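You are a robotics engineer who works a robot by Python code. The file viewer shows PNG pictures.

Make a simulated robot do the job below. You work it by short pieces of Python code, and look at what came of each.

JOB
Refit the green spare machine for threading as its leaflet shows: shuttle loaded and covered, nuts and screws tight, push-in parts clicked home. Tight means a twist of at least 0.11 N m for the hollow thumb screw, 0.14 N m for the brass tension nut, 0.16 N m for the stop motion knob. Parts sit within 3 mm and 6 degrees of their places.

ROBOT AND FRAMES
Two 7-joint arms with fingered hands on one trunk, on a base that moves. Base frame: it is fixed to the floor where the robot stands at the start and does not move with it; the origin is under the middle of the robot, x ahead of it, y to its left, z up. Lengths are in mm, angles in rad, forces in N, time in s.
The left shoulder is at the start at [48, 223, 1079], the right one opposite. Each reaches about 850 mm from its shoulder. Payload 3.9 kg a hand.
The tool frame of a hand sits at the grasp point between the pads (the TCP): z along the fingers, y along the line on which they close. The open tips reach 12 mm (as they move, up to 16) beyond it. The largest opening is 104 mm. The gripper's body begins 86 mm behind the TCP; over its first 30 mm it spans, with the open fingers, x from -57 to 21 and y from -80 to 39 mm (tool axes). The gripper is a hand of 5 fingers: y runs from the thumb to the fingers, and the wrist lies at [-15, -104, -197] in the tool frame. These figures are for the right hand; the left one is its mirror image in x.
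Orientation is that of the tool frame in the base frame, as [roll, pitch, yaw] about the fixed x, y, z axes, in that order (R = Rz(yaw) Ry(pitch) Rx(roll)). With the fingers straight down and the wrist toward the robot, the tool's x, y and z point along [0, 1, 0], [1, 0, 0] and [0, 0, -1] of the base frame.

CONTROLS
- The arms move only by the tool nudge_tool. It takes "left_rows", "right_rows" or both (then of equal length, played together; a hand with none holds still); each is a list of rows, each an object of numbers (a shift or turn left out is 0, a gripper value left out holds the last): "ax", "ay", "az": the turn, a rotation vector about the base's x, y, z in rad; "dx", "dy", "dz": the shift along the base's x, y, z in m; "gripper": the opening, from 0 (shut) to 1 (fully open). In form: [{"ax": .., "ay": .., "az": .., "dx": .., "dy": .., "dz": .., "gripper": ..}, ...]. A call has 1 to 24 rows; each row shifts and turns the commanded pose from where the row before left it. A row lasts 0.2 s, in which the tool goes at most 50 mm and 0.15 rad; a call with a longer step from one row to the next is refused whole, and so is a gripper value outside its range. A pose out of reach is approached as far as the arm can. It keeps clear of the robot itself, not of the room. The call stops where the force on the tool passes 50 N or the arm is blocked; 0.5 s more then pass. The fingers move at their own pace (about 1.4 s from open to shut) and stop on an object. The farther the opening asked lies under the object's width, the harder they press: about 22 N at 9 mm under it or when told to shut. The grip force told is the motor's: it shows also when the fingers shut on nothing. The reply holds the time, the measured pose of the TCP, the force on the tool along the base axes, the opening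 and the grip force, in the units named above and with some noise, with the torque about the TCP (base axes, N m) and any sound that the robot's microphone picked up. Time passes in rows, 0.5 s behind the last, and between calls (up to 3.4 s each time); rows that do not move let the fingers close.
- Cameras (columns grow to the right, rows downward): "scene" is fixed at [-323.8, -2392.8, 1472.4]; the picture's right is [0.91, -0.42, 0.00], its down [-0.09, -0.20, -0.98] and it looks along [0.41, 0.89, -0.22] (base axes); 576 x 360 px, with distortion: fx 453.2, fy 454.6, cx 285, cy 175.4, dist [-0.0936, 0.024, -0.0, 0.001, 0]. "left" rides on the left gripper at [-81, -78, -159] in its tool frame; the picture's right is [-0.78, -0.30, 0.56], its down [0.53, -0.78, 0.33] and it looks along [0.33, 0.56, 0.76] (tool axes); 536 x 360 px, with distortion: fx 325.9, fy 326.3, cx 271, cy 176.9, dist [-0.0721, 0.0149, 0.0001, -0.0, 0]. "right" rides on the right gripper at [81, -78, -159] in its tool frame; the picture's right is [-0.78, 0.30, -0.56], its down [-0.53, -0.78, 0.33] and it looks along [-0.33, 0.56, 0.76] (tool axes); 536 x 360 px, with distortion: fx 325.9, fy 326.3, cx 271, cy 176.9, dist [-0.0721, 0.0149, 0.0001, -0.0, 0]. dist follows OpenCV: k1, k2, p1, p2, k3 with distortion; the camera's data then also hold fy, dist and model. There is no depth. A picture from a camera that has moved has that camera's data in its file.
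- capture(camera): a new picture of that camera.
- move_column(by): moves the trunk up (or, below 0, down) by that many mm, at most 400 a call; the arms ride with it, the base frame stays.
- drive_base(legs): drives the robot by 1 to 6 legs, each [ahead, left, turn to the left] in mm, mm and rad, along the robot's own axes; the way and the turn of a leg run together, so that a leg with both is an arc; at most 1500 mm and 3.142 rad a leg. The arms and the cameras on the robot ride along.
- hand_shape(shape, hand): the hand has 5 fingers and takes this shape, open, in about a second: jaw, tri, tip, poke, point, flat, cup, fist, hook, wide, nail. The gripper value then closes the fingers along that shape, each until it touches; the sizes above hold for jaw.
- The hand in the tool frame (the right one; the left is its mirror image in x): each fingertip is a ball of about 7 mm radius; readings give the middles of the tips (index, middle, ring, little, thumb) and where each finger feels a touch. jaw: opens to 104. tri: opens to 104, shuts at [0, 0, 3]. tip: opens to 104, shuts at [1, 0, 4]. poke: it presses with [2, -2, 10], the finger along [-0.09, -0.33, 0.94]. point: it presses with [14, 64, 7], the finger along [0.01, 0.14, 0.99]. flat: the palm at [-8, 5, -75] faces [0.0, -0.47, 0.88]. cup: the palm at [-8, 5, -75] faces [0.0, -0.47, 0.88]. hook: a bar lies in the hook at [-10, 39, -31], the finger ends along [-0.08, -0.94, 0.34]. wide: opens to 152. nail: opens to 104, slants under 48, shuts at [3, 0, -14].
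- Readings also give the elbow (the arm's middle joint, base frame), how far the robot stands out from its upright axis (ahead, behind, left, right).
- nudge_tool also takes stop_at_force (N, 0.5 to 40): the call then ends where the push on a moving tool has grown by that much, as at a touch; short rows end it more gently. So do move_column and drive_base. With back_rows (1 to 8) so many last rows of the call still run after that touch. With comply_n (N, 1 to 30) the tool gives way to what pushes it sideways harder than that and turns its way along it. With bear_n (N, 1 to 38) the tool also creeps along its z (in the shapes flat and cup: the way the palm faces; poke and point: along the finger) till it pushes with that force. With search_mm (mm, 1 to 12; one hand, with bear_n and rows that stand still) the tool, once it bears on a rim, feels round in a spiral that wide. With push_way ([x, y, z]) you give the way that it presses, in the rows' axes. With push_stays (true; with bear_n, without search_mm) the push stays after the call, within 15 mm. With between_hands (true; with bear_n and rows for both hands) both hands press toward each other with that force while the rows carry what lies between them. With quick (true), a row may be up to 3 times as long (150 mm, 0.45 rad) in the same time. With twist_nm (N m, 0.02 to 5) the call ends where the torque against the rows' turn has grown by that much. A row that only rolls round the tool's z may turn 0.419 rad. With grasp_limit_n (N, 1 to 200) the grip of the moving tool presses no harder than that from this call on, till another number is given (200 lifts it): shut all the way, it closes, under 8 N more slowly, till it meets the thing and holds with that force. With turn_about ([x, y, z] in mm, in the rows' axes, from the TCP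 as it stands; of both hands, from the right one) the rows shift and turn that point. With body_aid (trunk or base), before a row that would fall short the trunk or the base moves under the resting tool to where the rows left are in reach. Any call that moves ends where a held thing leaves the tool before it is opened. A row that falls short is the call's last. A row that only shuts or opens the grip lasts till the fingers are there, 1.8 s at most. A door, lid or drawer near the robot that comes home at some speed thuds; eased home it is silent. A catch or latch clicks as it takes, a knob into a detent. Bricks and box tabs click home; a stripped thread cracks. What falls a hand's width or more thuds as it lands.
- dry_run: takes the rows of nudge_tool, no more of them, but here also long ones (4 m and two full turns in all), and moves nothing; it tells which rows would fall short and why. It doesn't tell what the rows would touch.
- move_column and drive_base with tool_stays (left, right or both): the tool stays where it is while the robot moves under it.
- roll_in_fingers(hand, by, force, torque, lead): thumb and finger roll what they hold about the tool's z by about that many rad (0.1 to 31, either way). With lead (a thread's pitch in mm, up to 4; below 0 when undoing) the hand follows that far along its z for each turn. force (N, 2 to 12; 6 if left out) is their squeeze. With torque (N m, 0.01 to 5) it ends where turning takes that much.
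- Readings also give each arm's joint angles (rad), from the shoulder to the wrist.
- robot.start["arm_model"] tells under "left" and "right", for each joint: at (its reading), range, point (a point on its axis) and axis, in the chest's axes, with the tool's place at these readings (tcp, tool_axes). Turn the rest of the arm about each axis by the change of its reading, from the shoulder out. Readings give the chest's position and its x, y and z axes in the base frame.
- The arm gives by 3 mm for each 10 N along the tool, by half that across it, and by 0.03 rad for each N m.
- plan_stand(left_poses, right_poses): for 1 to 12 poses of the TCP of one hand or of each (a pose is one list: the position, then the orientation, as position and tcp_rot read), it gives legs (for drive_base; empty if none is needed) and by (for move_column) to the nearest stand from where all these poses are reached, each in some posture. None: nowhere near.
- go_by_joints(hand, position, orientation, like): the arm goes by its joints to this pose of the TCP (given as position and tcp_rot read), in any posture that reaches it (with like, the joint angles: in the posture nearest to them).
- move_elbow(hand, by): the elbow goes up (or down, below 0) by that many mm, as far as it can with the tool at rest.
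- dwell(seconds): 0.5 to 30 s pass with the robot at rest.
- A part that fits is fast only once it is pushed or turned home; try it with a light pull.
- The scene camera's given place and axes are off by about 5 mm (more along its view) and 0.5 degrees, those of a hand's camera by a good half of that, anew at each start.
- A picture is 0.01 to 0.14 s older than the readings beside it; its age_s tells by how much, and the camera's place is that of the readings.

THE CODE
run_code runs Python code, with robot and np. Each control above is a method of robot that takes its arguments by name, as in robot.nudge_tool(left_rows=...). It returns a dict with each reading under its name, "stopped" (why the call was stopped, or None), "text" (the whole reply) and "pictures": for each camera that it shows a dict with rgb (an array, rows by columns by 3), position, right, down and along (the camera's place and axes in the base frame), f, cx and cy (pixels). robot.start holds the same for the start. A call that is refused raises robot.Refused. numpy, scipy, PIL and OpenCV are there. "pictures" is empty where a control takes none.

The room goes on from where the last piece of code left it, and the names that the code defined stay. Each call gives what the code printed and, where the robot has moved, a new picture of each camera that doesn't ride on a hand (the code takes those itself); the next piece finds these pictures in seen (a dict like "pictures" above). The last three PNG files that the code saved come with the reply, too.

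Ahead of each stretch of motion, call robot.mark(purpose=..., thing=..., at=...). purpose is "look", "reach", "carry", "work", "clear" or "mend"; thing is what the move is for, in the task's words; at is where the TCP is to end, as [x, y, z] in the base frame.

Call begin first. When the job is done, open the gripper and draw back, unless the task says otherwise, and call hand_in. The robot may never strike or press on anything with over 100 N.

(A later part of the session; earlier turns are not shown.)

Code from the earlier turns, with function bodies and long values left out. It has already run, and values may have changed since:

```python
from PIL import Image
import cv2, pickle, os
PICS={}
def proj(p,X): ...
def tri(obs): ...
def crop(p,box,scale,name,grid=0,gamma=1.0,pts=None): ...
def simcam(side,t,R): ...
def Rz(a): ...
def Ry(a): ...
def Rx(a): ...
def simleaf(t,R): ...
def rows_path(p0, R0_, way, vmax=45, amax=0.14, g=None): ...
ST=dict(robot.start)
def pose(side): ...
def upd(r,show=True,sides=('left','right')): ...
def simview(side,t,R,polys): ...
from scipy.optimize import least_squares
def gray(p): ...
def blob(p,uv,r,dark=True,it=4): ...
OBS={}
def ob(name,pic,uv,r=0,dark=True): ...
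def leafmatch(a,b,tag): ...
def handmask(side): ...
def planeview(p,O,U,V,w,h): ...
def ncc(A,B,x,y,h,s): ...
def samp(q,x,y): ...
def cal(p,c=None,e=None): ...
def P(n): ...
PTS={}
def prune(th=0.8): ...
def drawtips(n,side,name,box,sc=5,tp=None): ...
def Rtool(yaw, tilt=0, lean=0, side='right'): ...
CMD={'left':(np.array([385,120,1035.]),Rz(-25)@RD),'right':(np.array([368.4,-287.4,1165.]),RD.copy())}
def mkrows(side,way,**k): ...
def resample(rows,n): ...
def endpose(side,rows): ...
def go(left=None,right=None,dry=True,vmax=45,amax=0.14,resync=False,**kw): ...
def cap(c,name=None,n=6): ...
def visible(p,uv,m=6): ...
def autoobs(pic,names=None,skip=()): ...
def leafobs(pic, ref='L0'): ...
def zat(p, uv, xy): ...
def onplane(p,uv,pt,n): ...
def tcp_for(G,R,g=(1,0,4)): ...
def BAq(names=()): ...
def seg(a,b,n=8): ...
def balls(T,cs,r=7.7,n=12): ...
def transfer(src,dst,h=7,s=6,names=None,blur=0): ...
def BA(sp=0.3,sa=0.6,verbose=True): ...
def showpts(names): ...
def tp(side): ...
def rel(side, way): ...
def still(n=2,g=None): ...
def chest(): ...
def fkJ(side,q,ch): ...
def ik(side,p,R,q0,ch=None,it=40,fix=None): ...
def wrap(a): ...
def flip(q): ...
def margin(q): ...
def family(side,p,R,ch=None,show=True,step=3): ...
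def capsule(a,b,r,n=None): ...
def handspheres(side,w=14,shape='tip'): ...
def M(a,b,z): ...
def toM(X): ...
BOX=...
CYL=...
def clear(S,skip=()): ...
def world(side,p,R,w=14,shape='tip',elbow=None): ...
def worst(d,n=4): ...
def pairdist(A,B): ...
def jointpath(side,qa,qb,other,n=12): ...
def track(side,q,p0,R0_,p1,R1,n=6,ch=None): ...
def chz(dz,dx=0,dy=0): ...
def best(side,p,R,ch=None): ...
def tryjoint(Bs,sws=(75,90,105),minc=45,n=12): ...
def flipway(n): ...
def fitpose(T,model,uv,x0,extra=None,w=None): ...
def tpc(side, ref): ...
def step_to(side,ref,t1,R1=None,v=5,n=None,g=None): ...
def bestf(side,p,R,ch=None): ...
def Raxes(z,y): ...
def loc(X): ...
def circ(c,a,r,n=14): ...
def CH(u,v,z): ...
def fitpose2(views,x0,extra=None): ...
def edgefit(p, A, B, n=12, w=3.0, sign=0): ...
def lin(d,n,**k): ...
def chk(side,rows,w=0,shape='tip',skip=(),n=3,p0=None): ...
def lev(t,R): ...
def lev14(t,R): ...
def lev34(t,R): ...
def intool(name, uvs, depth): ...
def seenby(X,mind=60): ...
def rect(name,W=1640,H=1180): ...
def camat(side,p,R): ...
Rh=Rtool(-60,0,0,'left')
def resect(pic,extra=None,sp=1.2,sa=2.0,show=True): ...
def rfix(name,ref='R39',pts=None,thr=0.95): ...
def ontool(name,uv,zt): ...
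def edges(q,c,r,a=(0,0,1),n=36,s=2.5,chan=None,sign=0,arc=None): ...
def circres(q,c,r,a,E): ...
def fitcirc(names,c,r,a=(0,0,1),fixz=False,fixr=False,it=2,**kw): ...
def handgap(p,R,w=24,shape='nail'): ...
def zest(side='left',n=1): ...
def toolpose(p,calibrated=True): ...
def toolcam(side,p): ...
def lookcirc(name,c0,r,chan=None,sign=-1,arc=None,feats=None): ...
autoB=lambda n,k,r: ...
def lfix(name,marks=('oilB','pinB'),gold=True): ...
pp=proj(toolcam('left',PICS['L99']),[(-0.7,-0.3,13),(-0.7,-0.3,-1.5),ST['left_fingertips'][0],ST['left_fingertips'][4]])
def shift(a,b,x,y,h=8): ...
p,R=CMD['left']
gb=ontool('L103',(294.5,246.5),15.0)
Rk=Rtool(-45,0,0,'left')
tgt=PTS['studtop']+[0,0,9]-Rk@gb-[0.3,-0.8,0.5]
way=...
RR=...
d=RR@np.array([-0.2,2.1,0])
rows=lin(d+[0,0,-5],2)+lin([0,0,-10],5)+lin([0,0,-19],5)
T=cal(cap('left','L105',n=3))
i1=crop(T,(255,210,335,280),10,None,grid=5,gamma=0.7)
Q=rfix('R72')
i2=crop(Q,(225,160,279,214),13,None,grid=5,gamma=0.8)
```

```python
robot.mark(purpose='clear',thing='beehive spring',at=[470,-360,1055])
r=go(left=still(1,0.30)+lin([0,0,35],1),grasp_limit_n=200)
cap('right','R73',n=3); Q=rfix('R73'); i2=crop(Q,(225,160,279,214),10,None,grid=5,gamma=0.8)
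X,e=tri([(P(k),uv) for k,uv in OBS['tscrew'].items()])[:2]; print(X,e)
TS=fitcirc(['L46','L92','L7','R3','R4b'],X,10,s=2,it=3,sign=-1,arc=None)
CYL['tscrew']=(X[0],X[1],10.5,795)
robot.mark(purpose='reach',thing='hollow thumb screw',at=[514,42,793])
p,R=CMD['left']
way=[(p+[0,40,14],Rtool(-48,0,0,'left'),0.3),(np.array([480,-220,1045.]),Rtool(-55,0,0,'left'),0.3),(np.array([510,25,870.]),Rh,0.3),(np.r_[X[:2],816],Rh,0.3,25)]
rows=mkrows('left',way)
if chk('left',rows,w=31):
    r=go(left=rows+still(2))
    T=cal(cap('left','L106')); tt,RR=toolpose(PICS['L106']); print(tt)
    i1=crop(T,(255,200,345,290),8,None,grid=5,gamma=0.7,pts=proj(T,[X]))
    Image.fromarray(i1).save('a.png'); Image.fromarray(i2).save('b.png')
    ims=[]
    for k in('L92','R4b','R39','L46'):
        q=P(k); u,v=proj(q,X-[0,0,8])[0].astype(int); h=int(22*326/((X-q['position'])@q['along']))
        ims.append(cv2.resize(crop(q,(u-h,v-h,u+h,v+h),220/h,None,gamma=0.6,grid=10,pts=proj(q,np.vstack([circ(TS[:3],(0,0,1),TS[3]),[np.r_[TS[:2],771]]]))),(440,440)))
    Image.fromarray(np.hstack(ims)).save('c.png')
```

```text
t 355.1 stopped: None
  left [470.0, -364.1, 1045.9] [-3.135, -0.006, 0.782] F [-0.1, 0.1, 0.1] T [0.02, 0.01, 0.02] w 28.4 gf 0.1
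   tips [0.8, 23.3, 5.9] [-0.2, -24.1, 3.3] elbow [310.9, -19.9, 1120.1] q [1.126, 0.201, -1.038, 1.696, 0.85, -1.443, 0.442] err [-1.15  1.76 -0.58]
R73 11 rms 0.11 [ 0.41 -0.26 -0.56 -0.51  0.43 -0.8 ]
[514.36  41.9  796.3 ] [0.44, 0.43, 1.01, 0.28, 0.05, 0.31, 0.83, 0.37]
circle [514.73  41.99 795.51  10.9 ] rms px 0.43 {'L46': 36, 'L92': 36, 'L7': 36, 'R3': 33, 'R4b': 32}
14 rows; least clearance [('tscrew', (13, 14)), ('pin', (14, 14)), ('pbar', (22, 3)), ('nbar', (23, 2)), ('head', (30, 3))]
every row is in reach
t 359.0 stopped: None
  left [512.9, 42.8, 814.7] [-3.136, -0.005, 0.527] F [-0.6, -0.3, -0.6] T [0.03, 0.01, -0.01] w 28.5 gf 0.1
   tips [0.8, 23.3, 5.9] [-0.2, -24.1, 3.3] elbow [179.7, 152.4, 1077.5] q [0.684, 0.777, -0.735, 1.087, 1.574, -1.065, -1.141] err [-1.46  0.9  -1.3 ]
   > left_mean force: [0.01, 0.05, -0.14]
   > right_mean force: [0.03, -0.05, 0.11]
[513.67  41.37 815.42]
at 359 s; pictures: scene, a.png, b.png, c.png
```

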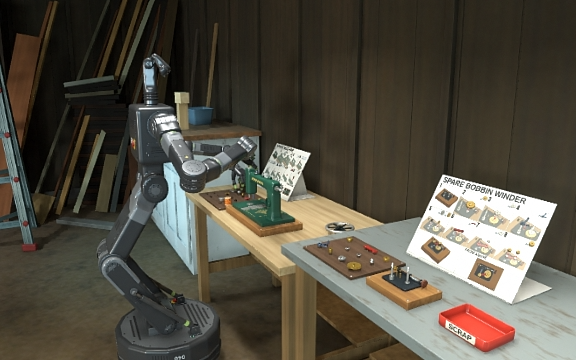

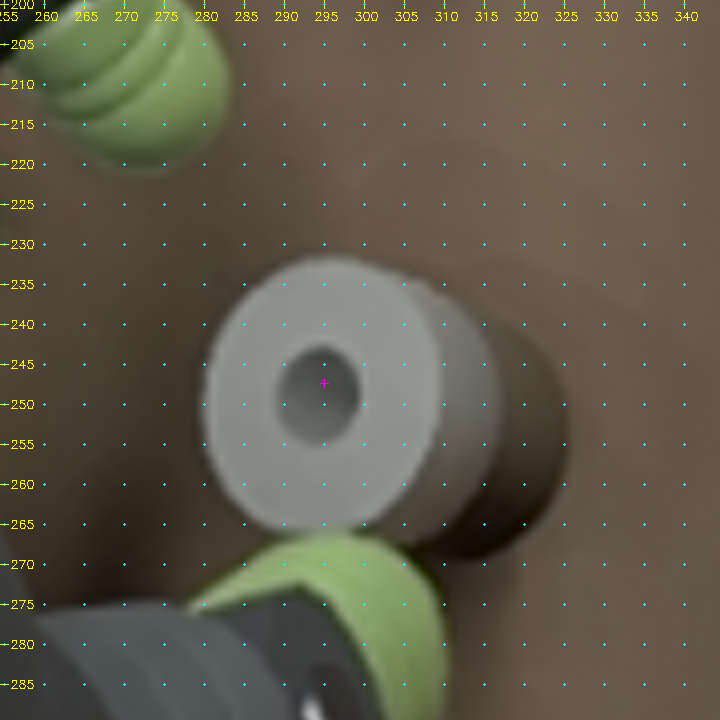

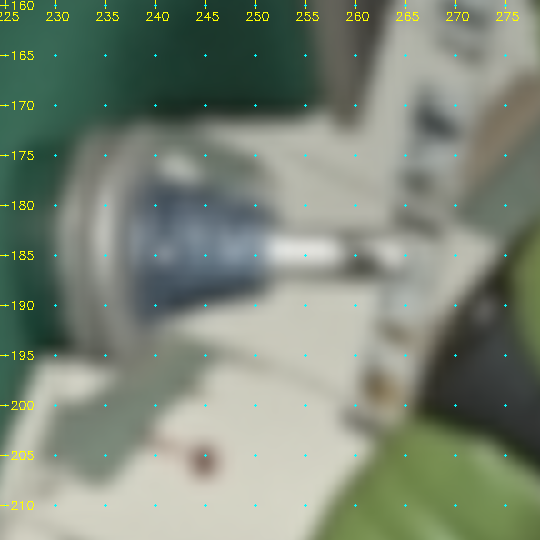

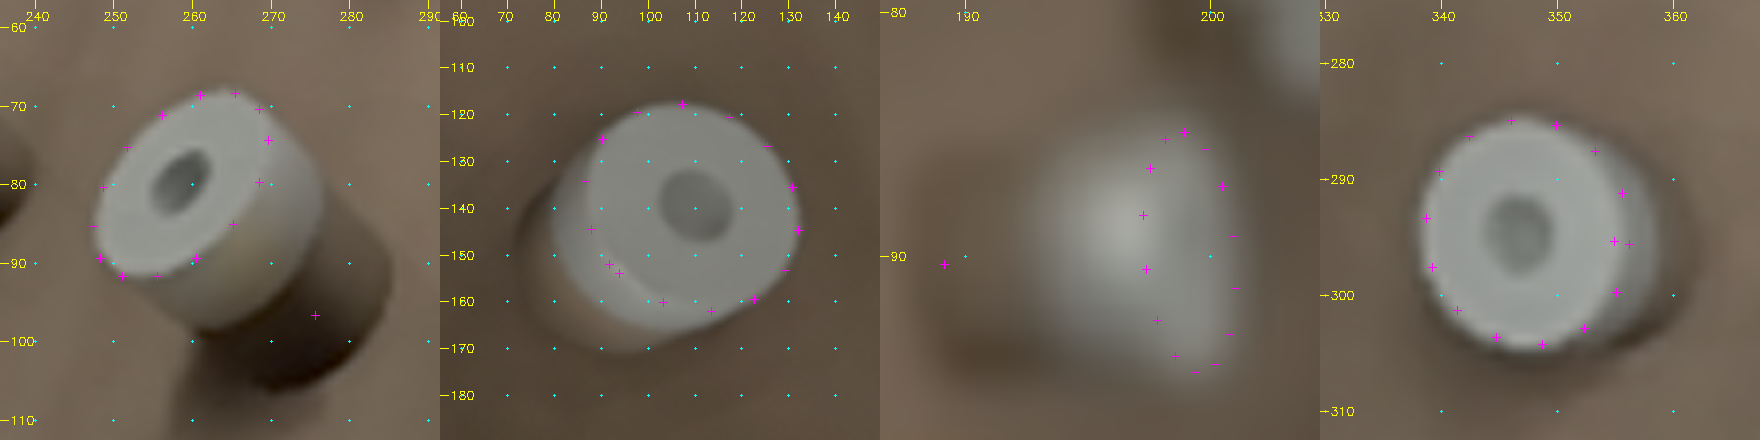

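```python
ob('tscrew','L106',(294.3,248.9)); autoobs('L106',names=['nut','rivFR','spool']); T=resect('L106'); tt,RR=toolpose(PICS['L106'])
c=fitcirc(['L106'],[514.5,42,796],10.9,s=3,it=3,sign=-1,fixz=True,arc=lambda w,n:w[1]<263); xt=RR.T@(c[:3]-tt); print(tt,xt)
Rt_=Rtool(-52,0,1.8,'left'); gt=np.array([-2.0,-0.3,-18.2])
ptrue=c[:3]-Rt_@gt; off=CMD['left'][0]-tt
print(worst(clear(world('left',ptrue,Rt_,33,'nail'),('tscrew',))))
r=upd(robot.hand_shape(shape='nail',hand='left'),sides=('left',))
rows=mkrows('left',[(ptrue+off+[0,0,24],Rt_,0.32,8)])+still(1,0.32)
r=go(left=rows+lin([0,0,-24],3)+still(1))
T=cal(cap('left','L107')); pp=proj(toolcam('left',PICS['L107']),np.vstack([circ(gt,(0,0,1),10.9),[gt]]))
crop(T,(230,185,320,285),8,'a.png',grid=5,gamma=0.7,pts=pp); print(toolpose(PICS['L107'])[0])
```

```text
L106 {'nut': [-0.5, 1.3], 'rivFR': [2.1, -14.2]}
L106 3 rms 6.01 [ 0.63 -0.86  0.09 -1.13 -1.25 -2.59]
circle [514.44  42.05 796.    10.67] rms px 0.53 {'L106': 29}
[513.26  40.68 815.32] [ 1.65 -0.48 19.33]
[('pin', 9), ('washer', 11), ('table', 12), ('hold1', 15)]
t 359.9 stopped: None
  left [514.4, 42.4, 814.7] [-3.136, -0.005, 0.527] F [0.7, -0.1, 0.2] T [-0.04, 0.02, 0.02] w 102.3 gf 0.1
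t 361.7 stopped: None
  left [515.3, 44.0, 777.3] [3.114, -0.002, 0.661] F [0.0, 0.2, 0.0] T [-0.01, 0.04, -0.02] w 33.4 gf 0.0
   tips [-1.9, 21.2, -14.7] [-0.7, -24.0, -16.3] elbow [169.5, 147.9, 1060.2] q [0.625, 0.749, -0.733, 1.031, 1.592, -0.92, -1.114] err [-2.36  0.18 -1.2 ]
[515.69  44.29 778.47]
at 362 s; pictures: scene, a.png
```

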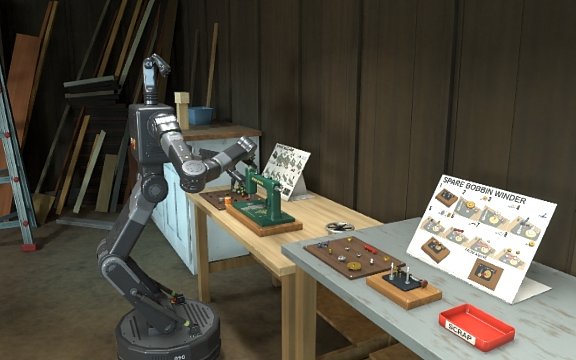

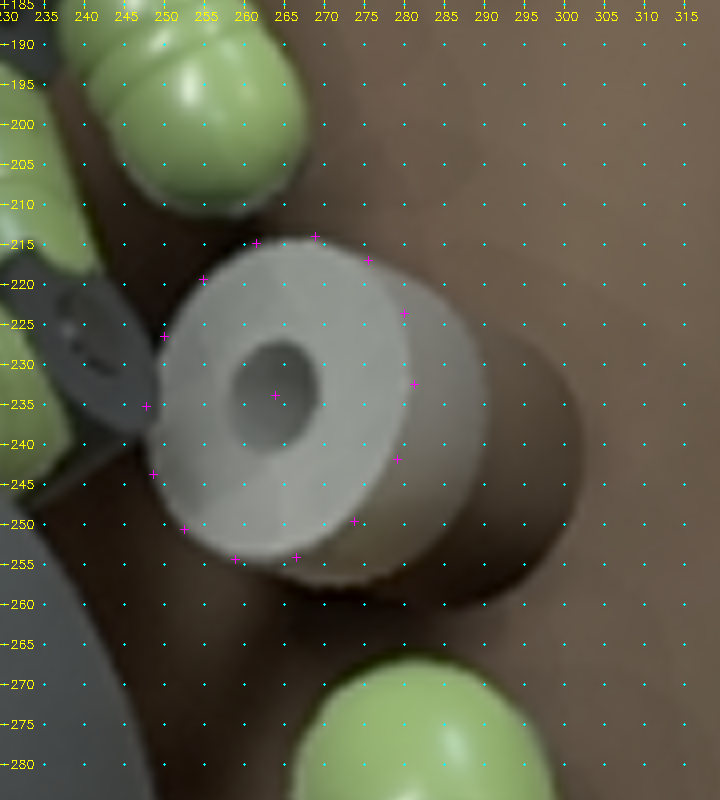

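```python
OBS['rivFR'].pop('L106')
r=go(left=still(2,0.06),grasp_limit_n=6)
robot.mark(purpose='carry',thing='hollow thumb screw',at=[478,-293,1008])
r=go(left=lin([0,0,12],3)+lin([0,0,12],2)+still(1))
T=cal(cap('left','L108')); i1=crop(T,(230,185,320,285),7,None,grid=5,gamma=0.7,pts=pp)
cap('right','R74'); Q=rfix('R74'); i2=crop(Q,(180,65,230,115),14,None,grid=5,gamma=0.7)
Image.fromarray(np.hstack([i1,i2])).save('a.png')
```

```text
t 363.2 stopped: None
  left [515.7, 43.7, 777.6] [3.114, -0.002, 0.661] F [1.3, -0.4, 0.8] T [0.01, 0.02, 0.0] w 16.3 gf 6.0
   tips [-2.5, 15.5, -12.9] [-3.5, -16.8, -14.7] elbow [169.5, 147.9, 1060.2] q [0.627, 0.749, -0.735, 1.031, 1.592, -0.92, -1.112] err [-1.96 -0.12 -0.9 ]
   > left_mean force: [0.63, -0.95, 0.17]
   > left_touch: [[-1.9, 9.9, -10.2], -, -, -, [-1.2, -12.0, -12.2]]
   > right_mean force: [-0.13, 0.3, 0.06]
t 364.6 stopped: None
  left [516.3, 45.3, 801.0] [3.114, -0.004, 0.662] F [0.0, -0.1, 0.0] T [-0.01, 0.04, 0.01] w 16.3 gf 6.4
   tips [-3.1, 13.9, -12.8] [-3.2, -17.9, -14.8] elbow [167.2, 157.4, 1068.2] q [0.635, 0.787, -0.731, 1.107, 1.574, -0.944, -1.045] err [-1.36  1.48 -1.5 ]
   > left_touch: [[-1.9, 9.6, -10.8], -, -, -, [-1.1, -12.1, -12.8]]
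R74 13 rms 0.28 [-0.41 -0.74  0.12 -0.37  0.25 -1.18]
at 365 s; pictures: scene, a.png
```

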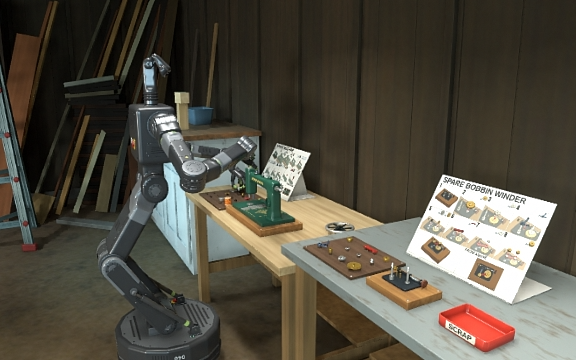

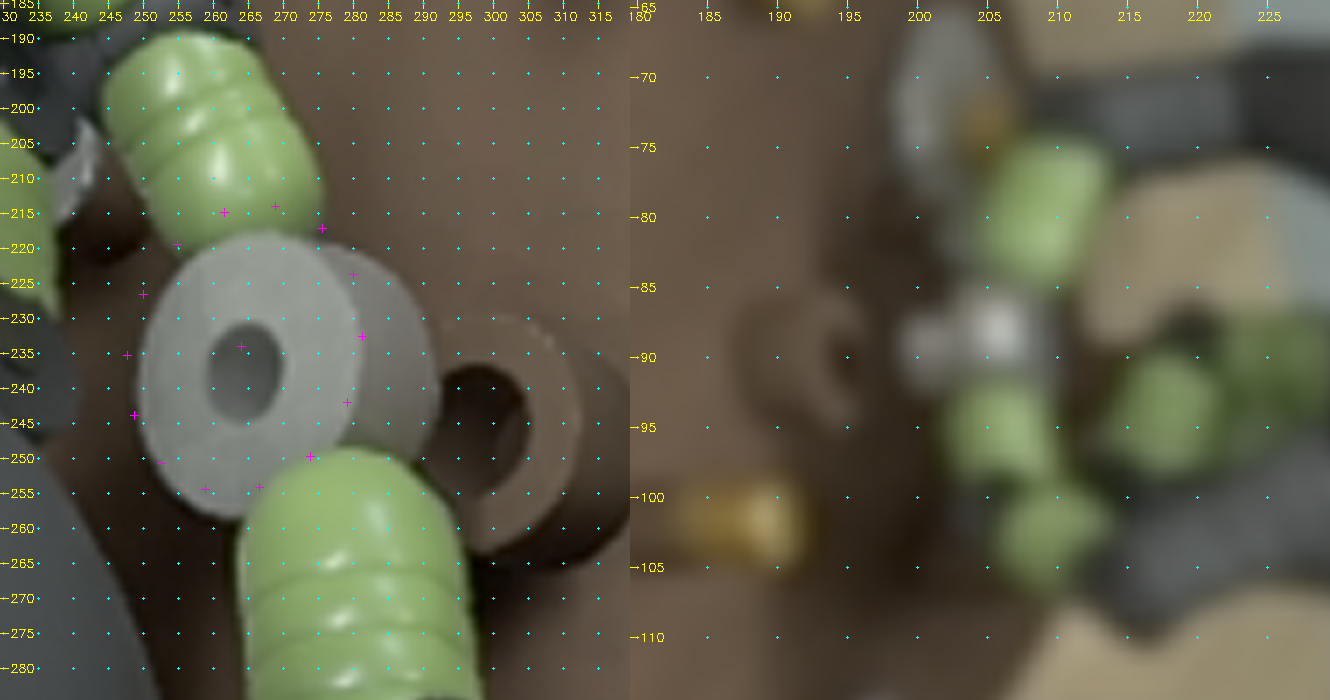

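```python
import inspect
L=cap('left','L109',8); Rr=cap('right','R75',8)
crop(L,(0,0,536,360),2,'a.png'); crop(L,(224,200,304,290),11,'b.png',grid=10); crop(Rr,(0,0,536,360),2,'c.png')
print(pose('left'), ST['left_fingertips'], ST['left_grip_width'],ST['left_gripper_force'],ST.get('left_touch'))
```

```text
(array([516.3,  45.3, 801. ]), array([[ 0.79,  0.61,  0.02],
       [ 0.61, -0.79, -0.02],
       [ 0.  ,  0.03, -1.  ]])) [[-3.1, 13.9, -12.8], [9.1, -2.0, -58.6], [25.2, -5.2, -64.8], [36.7, -5.2, -69.8], [-3.2, -17.9, -14.8]] 16.3 6.4 [[-1.9, 9.6, -10.8], None, None, None, [-1.1, -12.1, -12.8]]
at 365 s; pictures: a.png, b.png, c.png
```

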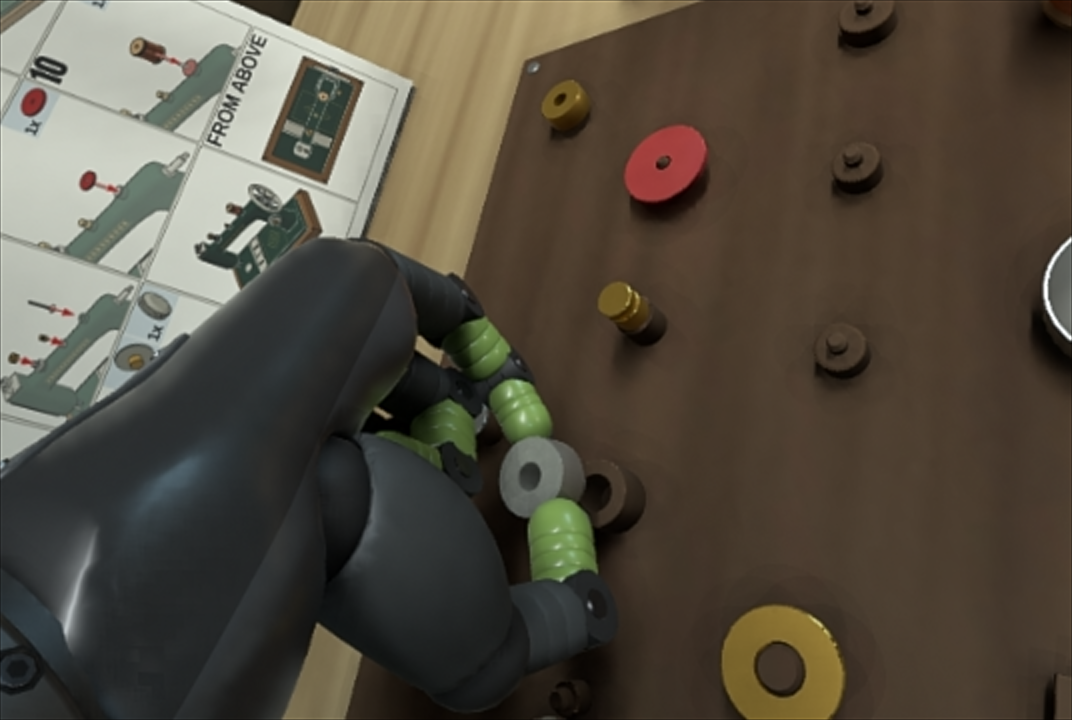

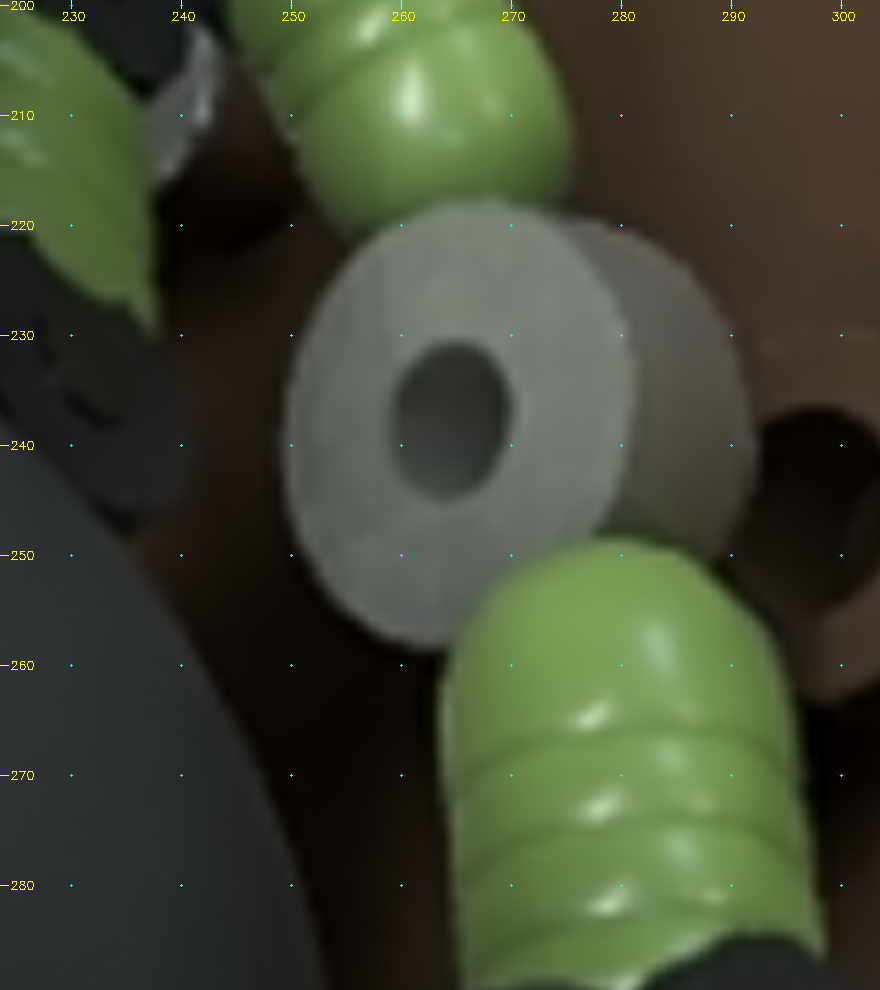

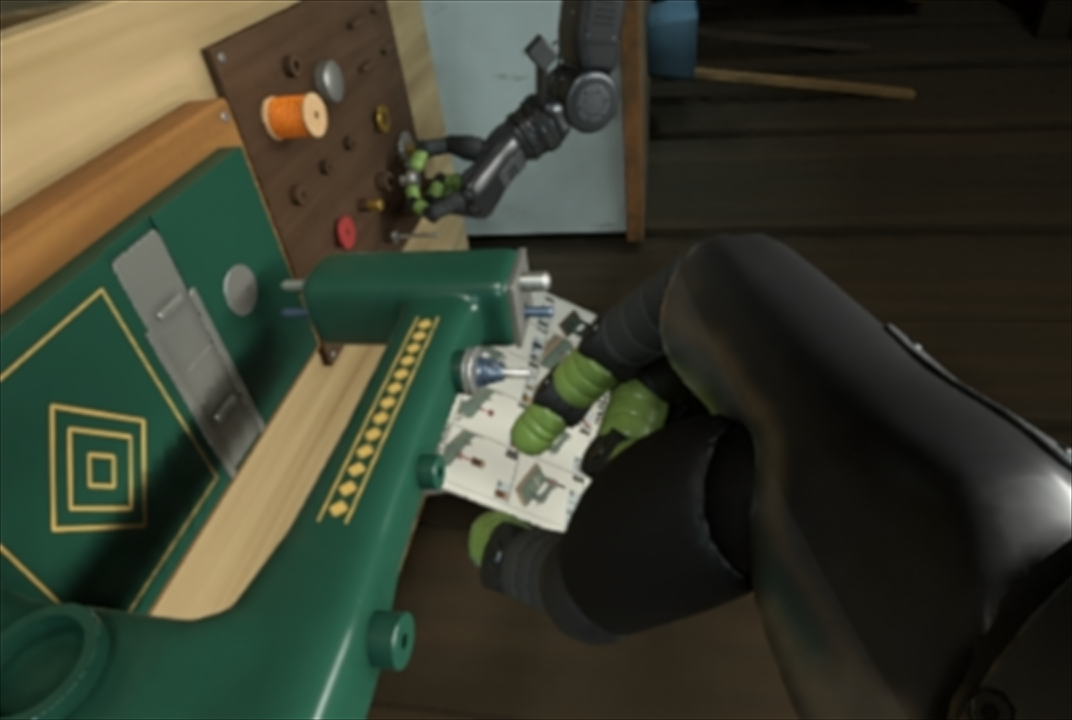

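```python
p=PICS['L109']; TC=toolcam('left',p)
def axis(a,b): 
    v=np.array([np.tan(a),np.tan(b),1.]); return v/np.linalg.norm(v)
def fitscrew(TC,c,r=11,ri=4,h=10,fixr=True):
    x=np.r_[c,0,0,r,ri,h].astype(float)
    for it,s in enumerate((4,2.5,1.5,1.5)):
        a=axis(x[3],x[4])
        arcT=lambda w,nn: not (w[0]>263 and w[1]>246) and (nn[0]<0.3 or (w[1]<246 and w[1]>221))
        E1=edges(TC,x[:3],x[5],a,n=60,s=s,sign=-1,arc=arcT)
        E2=edges(TC,x[:3],x[6],a,n=30,s=s,sign=1)
        E3=edges(TC,x[:3]+a*x[7],x[5],a,n=60,s=s,sign=-1,arc=lambda w,nn: w[0]>281 and w[1]<248 and w[1]>221 and nn[0]>0.3)
        def f(x):
            a=axis(x[3],x[4])
            return np.r_[circres(TC,x[:3],x[5],a,E1)/.2,circres(TC,x[:3],x[6],a,E2)/.3,circres(TC,x[:3]+a*x[7],x[5],a,E3)/.3,(x[5]-r)/0.01]
        S=least_squares(f,x,loss='soft_l1'); x=S.x
    print(len(E1),len(E2),len(E3),'c',x[:3].round(2),'tilt x,y deg',np.degrees(x[3:5]).round(1),'r,ri,h',x[5:].round(2),'rms',np.sqrt((S.fun**2).mean()).round(2))
    return x,np.vstack([E1,E2,E3])
for r in (10.5,11):
    x,E=fitscrew(TC,np.array([-1.5,-2.5,-18]),r=r)
crop(p,(224,200,304,290),11,'b.png',pts=E)
```

```text
45 30 17 c [ -2.54  -3.22 -19.9 ] tilt x,y deg [-4.2  1.6] r,ri,h [10.5   3.71  9.74] rms 0.92
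45 30 17 c [  1.13   0.14 -13.35] tilt x,y deg [-4.2  1.7] r,ri,h [11.    3.88 10.23] rms 0.93
at 365 s; pictures: b.png
```

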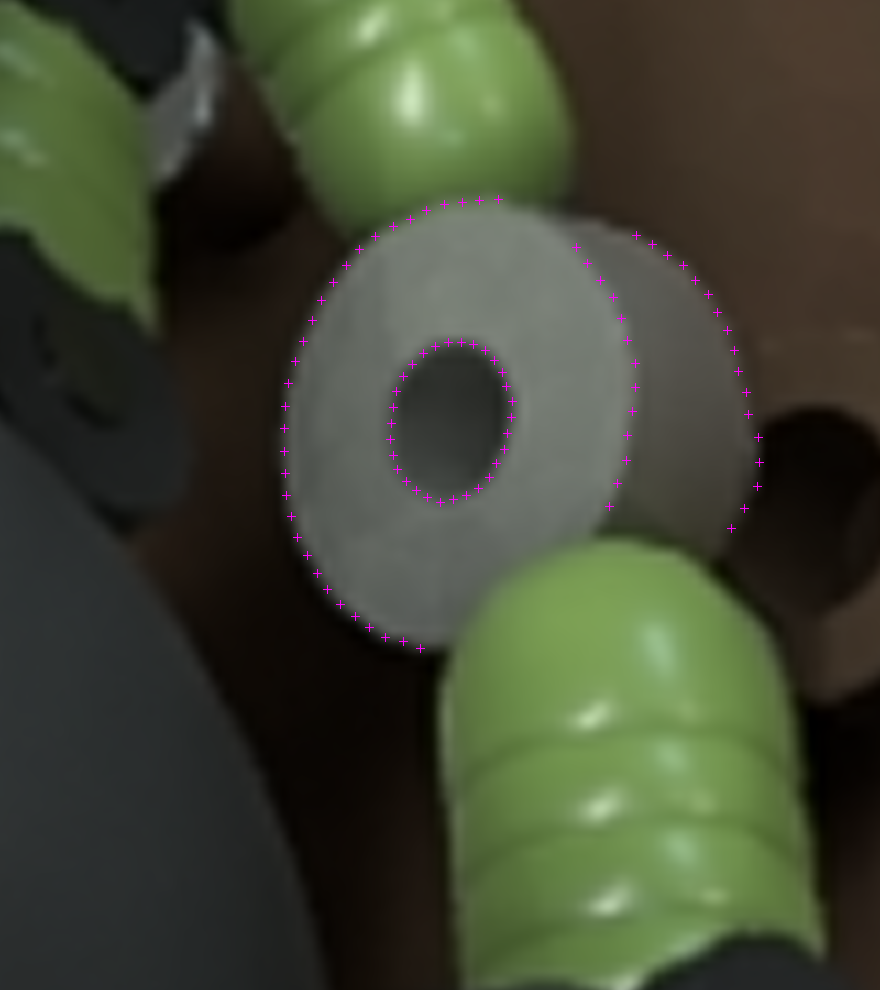

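```python
ims=[]
for k in ('L105','L106','L107','L108'):
    p=PICS[k]; print(k,p['tcp'],p['ST']['left_grip_width'],toolpose(p)[1].T@[0,0,-1])
    ims.append(crop(p,(214,180,334,300),4,None,grid=20))
Image.fromarray(np.vstack([np.hstack(ims[:2]),np.hstack(ims[2:])])).save('a.png')
```

```text
L105 [ 470.8 -365.1 1010.6] 5.0 [-0.01  0.01  1.  ]
L106 [512.9  42.8 814.7] 28.5 [-0.    0.01  1.  ]
L107 [515.3  44.  777.3] 33.4 [-0.   -0.03  1.  ]
L108 [516.3  45.3 801. ] 16.3 [-0.   -0.03  1.  ]
at 365 s; pictures: a.png
```

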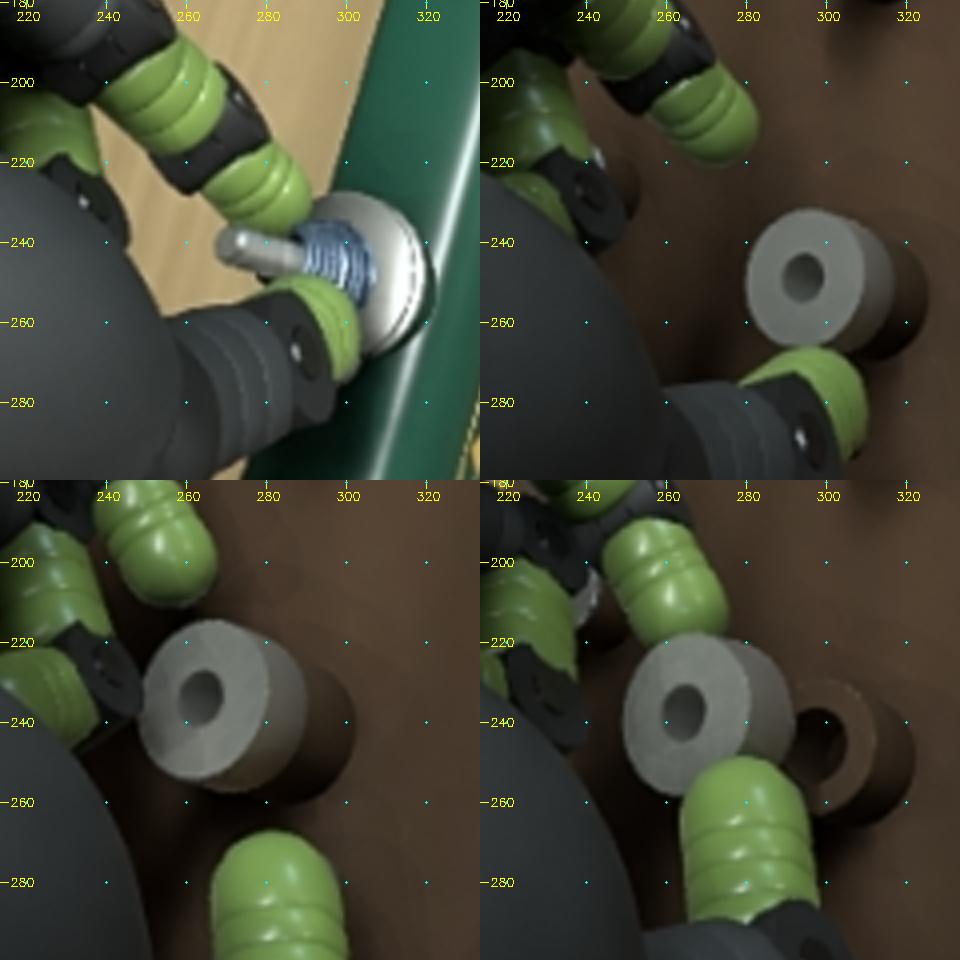

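```python
def fitscrew2(name,uv,r=10.7,ri=3.8,h=9.9,zt=-17.3,arcT=None,arcB=None,fixh=True):
    p=PICS[name]; TC=toolcam('left',p); c=ontool(name,uv,zt)
    x=np.r_[c,0,0,r,ri,h].astype(float)
    for it,s in enumerate((4,2.5,1.5,1.5)):
        a=axis(x[3],x[4])
        E1=edges(TC,x[:3],x[5],a,n=60,s=s,sign=-1,arc=arcT)
        E2=edges(TC,x[:3],x[6],a,n=30,s=s,sign=1)
        E3=edges(TC,x[:3]+a*x[7],x[5],a,n=60,s=s,sign=-1,arc=arcB)
        def f(x):
            a=axis(x[3],x[4])
            return np.r_[circres(TC,x[:3],x[5],a,E1)/.2,circres(TC,x[:3],x[6],a,E2)/.3,circres(TC,x[:3]+a*x[7],x[5],a,E3)/.3,(x[5]-r)/0.01,(x[7]-h)/(0.02 if fixh else 10)]
        S=least_squares(f,x,loss='soft_l1'); x=S.x
    print(name,len(E1),len(E2),len(E3),'c',x[:3].round(2),'tilt x,y deg',np.degrees(x[3:5]).round(1),'r,ri,h',x[5:].round(2),'rms',np.sqrt((S.fun**2).mean()).round(2))
    return x,np.vstack([E1,E2,E3])
x7,E=fitscrew2('L107',(263.7,234),fixh=False,arcT=lambda w,nn: w[0]>251 or w[1]<228 or w[1]>246,arcB=lambda w,nn:nn[0]>0.2 and w[0]>279)
crop(PICS['L107'],(224,200,304,290),11,'b.png',pts=E)
aT=lambda w,nn: not (w[0]>263 and w[1]>246) and (nn[0]<0.3 or (w[1]<246 and w[1]>221)); aB=lambda w,nn: w[0]>281 and w[1]<248 and w[1]>221 and nn[0]>0.3
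x9,E=fitscrew2('L109',(264.5,237.8),arcT=aT,arcB=aB,h=x7[7])
x9,E=fitscrew2('L109',(264.5,237.8),arcT=aT,arcB=aB,fixh=False)
x6,E=fitscrew2('L106',(294.3,249),zt=20,fixh=False,arcT=lambda w,nn: w[1]<263,arcB=lambda w,nn:nn[0]>0.2 and w[0]>309 and w[1]<262)
for k in('L106','L107'): print(np.degrees(toolpose(PICS[k])[1].T@[0,0,-1]))
```

```text
L107 50 30 24 c [ -1.43   0.16 -17.49] tilt x,y deg [ 0.1 -1.7] r,ri,h [10.7   3.77  9.69] rms 0.74
L109 46 30 16 c [ -1.27  -2.07 -17.63] tilt x,y deg [-4.4  1.6] r,ri,h [10.7   3.77  9.7 ] rms 0.96
L109 45 30 17 c [ -1.08  -1.89 -17.29] tilt x,y deg [-4.2  1.7] r,ri,h [10.7   3.78  9.91] rms 0.93
L106 47 30 17 c [ 1.57 -0.72 18.9 ] tilt x,y deg [-0.9 -0.3] r,ri,h [10.7   3.78  9.61] rms 0.58
[-0.2   0.31 57.3 ]
[-0.13 -1.57 57.27]
at 365 s; pictures: b.png
```

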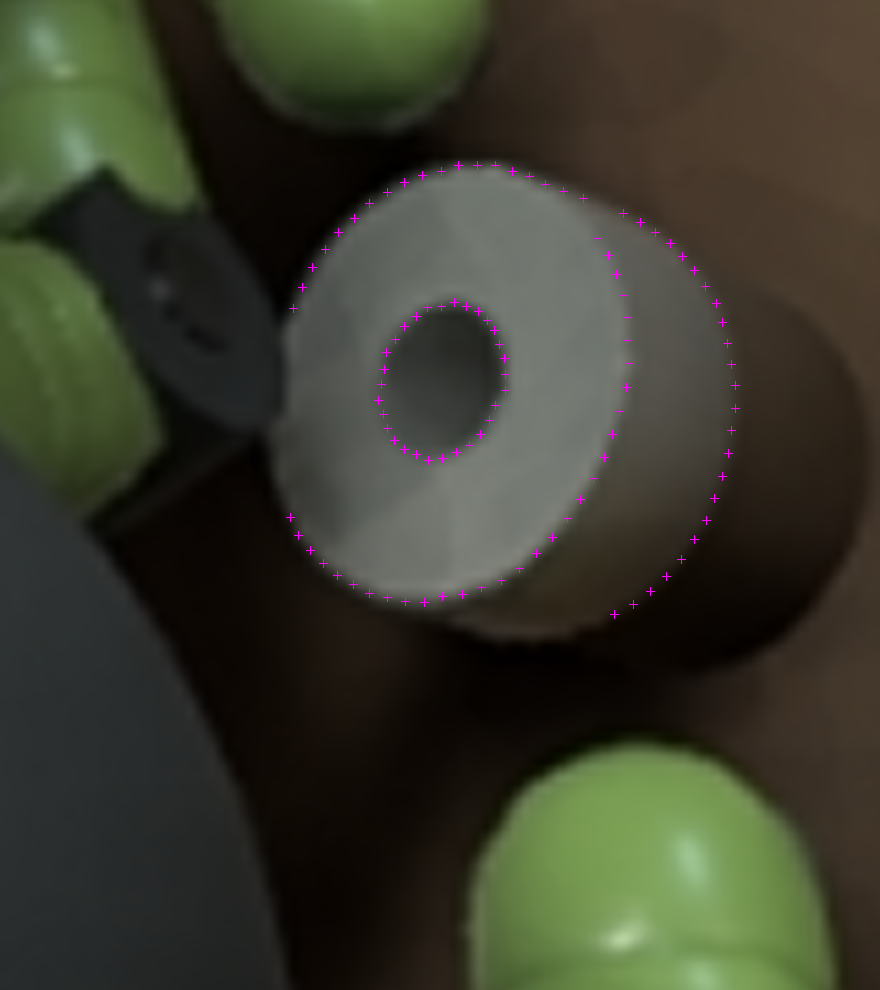

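```python
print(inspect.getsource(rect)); 
for k,f in (('L1','a.png'),('L2','b.png')):
    im=rect(k); 
    print(type(im), getattr(im,'shape',None))
    Image.fromarray(np.clip(im,0,255).astype(np.uint8)).save(f)
```

```text
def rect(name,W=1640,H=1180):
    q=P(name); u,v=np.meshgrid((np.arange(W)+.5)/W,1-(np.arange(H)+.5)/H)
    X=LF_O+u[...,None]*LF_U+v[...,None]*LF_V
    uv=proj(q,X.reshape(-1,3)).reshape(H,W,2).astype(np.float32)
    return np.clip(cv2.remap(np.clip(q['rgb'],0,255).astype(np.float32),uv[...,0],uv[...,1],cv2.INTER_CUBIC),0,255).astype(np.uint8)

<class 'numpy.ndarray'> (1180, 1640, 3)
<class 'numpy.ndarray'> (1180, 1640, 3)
at 365 s; pictures: a.png, b.png
```

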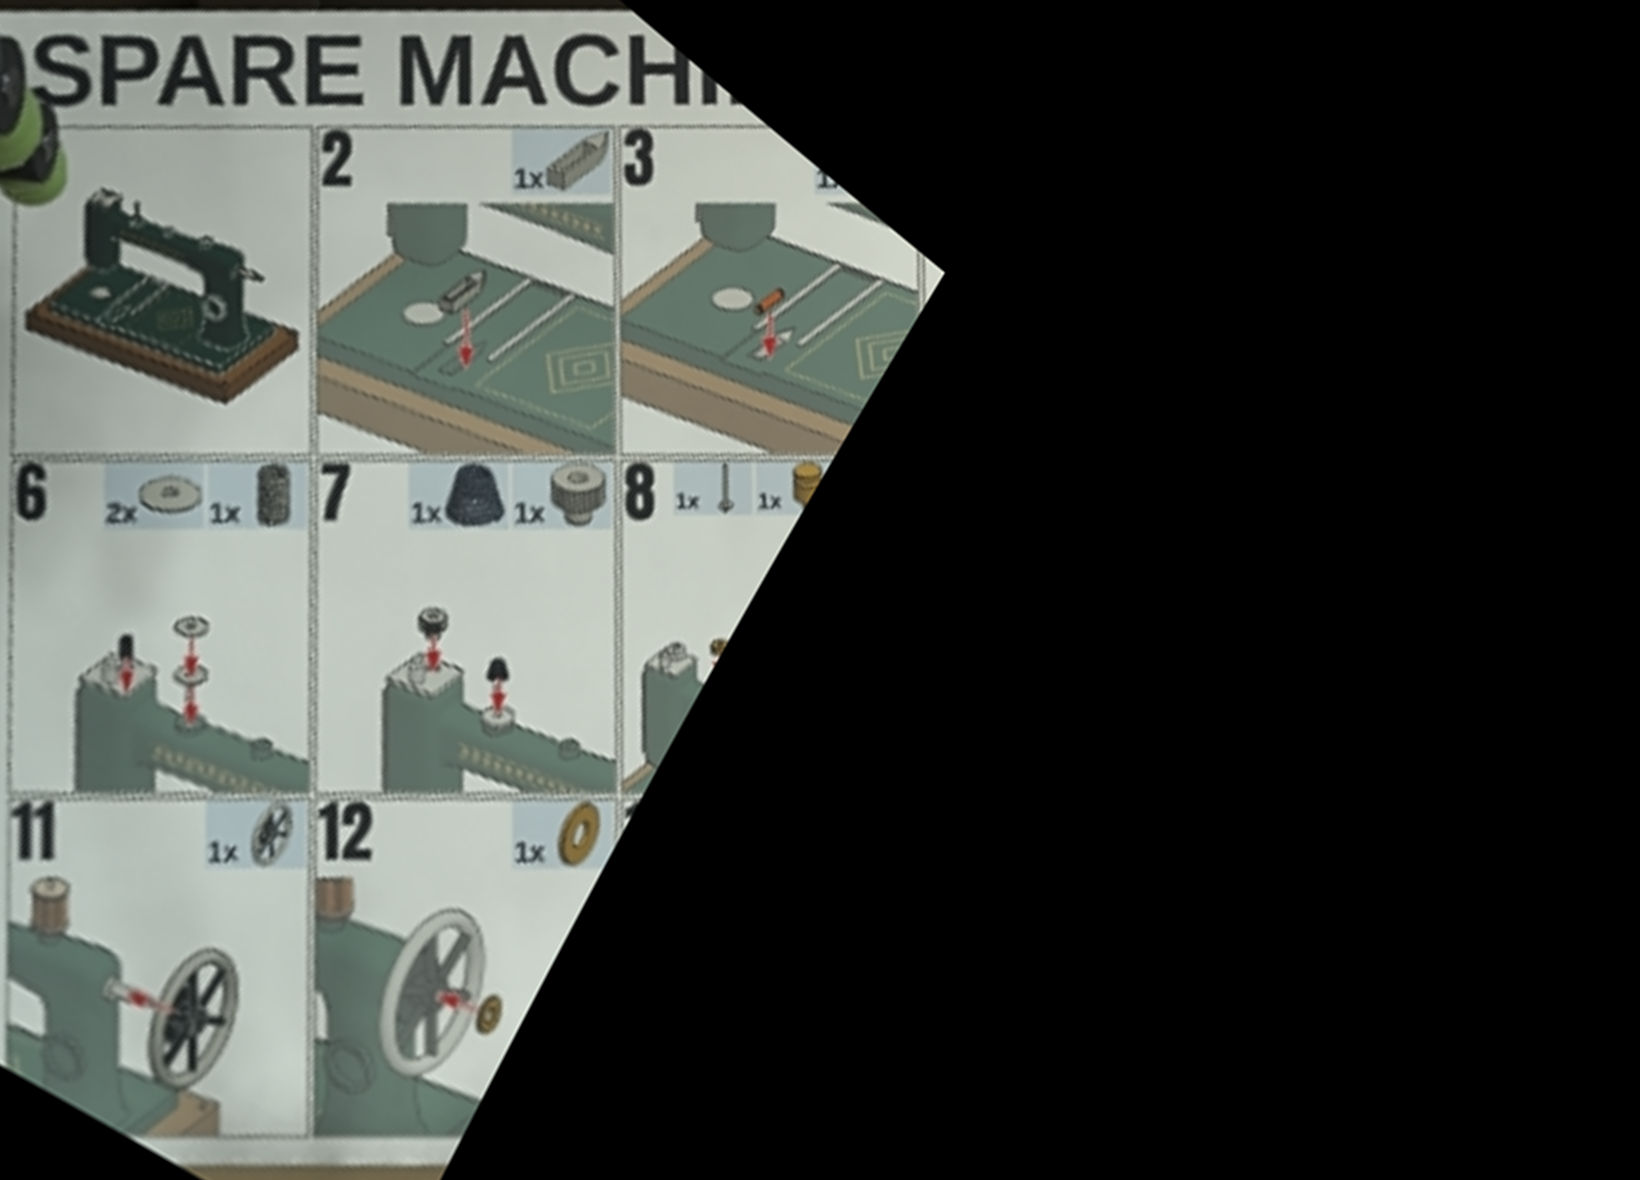

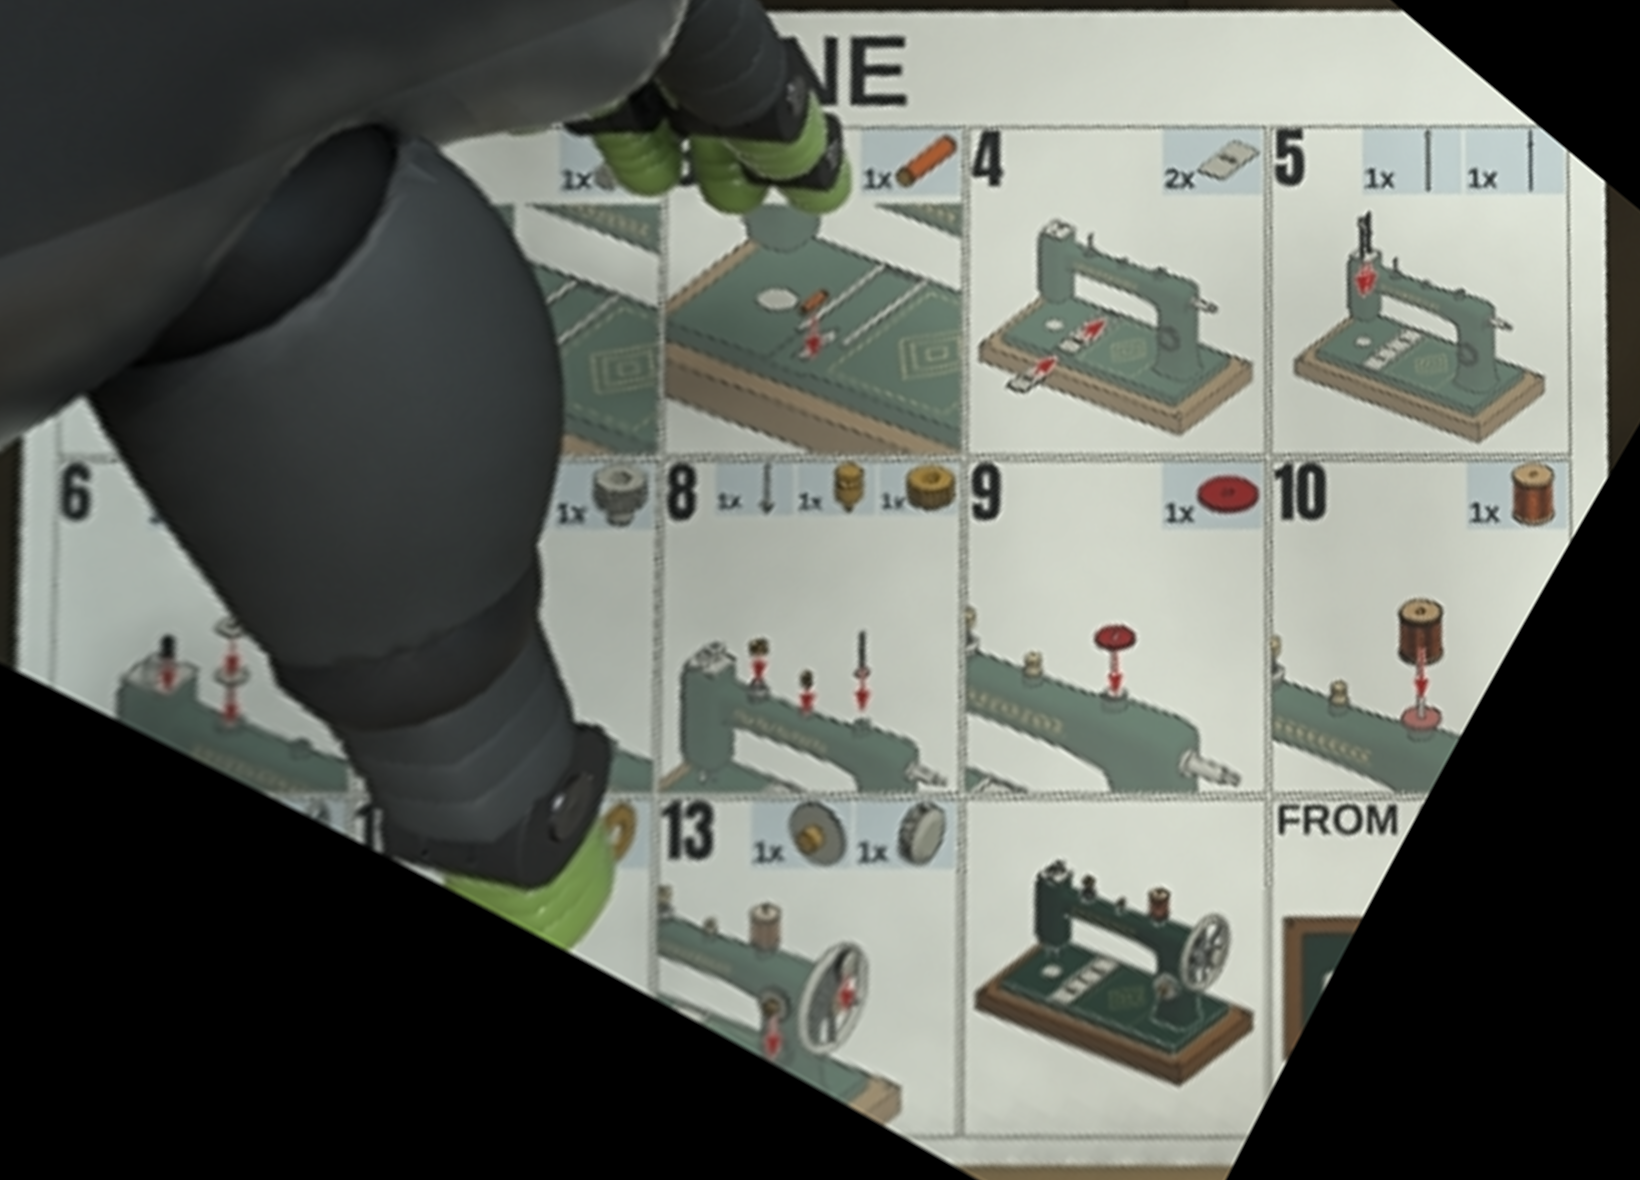

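```python
print(list(BOX.keys()) if hasattr(BOX,'keys') else BOX); print(list(CYL.keys()) if hasattr(CYL,'keys') else CYL)
aS=axis(np.radians(-4.3),np.radians(1.65)); cS=np.array([-1.2,-2.0,-17.5]); endS=cS+18.7*aS
RS=Rtool(-66,4.3,-1.65,'left'); print(RS@aS)
tgt=np.array([476.4,-293.5,1034.])-RS@endS; print(tgt)
R0=CMD['left'][1]
way=rel('left',[((515,43,850),R0,None,16),((505,-30,960),Rtool(-57,2,0,'left'),None,22),((488,-170,1042),Rtool(-62,4,-1,'left'),None,22),((479,-262,1048),RS,None,22),(tgt,RS,None,12)])
rows=mkrows('left',way); chk('left',rows,16,'nail'); print(len(rows))
```

```text
['head', 'arm', 'pillar', 'bed', 'wood', 'stud', 'shaft']
['pin', 'spool', 'tscrew', 'oil', 'felt', 'nut', 'bobbin', 'knob', 'cover', 'washer', 'nbar', 'pbar', 'coverknob', 'hold1', 'hold2', 'stand', 'stand2']
[ 0.  0. -1.]
[ 479.3  -293.84 1035.29]
26 rows; least clearance [('pin', (17, 1)), ('pbar', (17, 26)), ('nbar', (20, 26)), ('tscrew', (28, 1)), ('head', (32, 26))]
every row is in reach
26
at 365 s; pictures: scene
```

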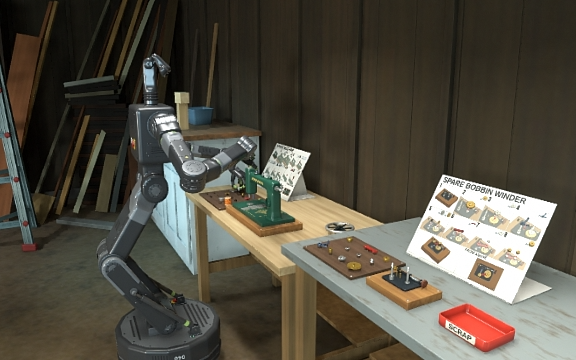

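```python
way=rel('left',[((515,43,850),R0,None,17),((505,-30,960),Rtool(-57,2,0,'left'),None,23),((488,-170,1042),Rtool(-62,4,-1,'left'),None,24),((479,-268,1046),RS,None,25),(tgt,RS,None,10)])
rows=mkrows('left',way); print(len(rows))
robot.mark(purpose='carry',thing='hollow thumb screw',at=[479,-294,1012])
if len(rows)<=24:
    r=go(left=rows)
    L=cap('left','L110',8); Rr=cap('right','R76',10)
    crop(L,(200,170,360,330),6,'a.png',grid=10); crop(Rr,(235,110,325,200),10,'b.png',grid=10)
    print(toolpose(L)[0])
```

```text
23
t 370.3 stopped: None
  left [479.6, -292.4, 1032.9] [-3.108, -0.077, 0.414] F [-0.2, 0.0, -0.7] T [0.02, -0.03, -0.02] w 16.2 gf 5.8
   tips [-3.1, 13.9, -12.8] [-1.7, -18.0, -16.0] elbow [293.5, 40.4, 1123.2] q [1.114, 0.389, -1.002, 1.691, 1.133, -1.349, -0.084] err [-1.47  1.4  -1.66]
   > left_touch: [[-1.6, 10.5, -10.4], -, -, -, [-1.7, -11.7, -11.8]]
[ 478.35 -294.86 1033.8 ]
at 370 s; pictures: scene, a.png, b.png
```

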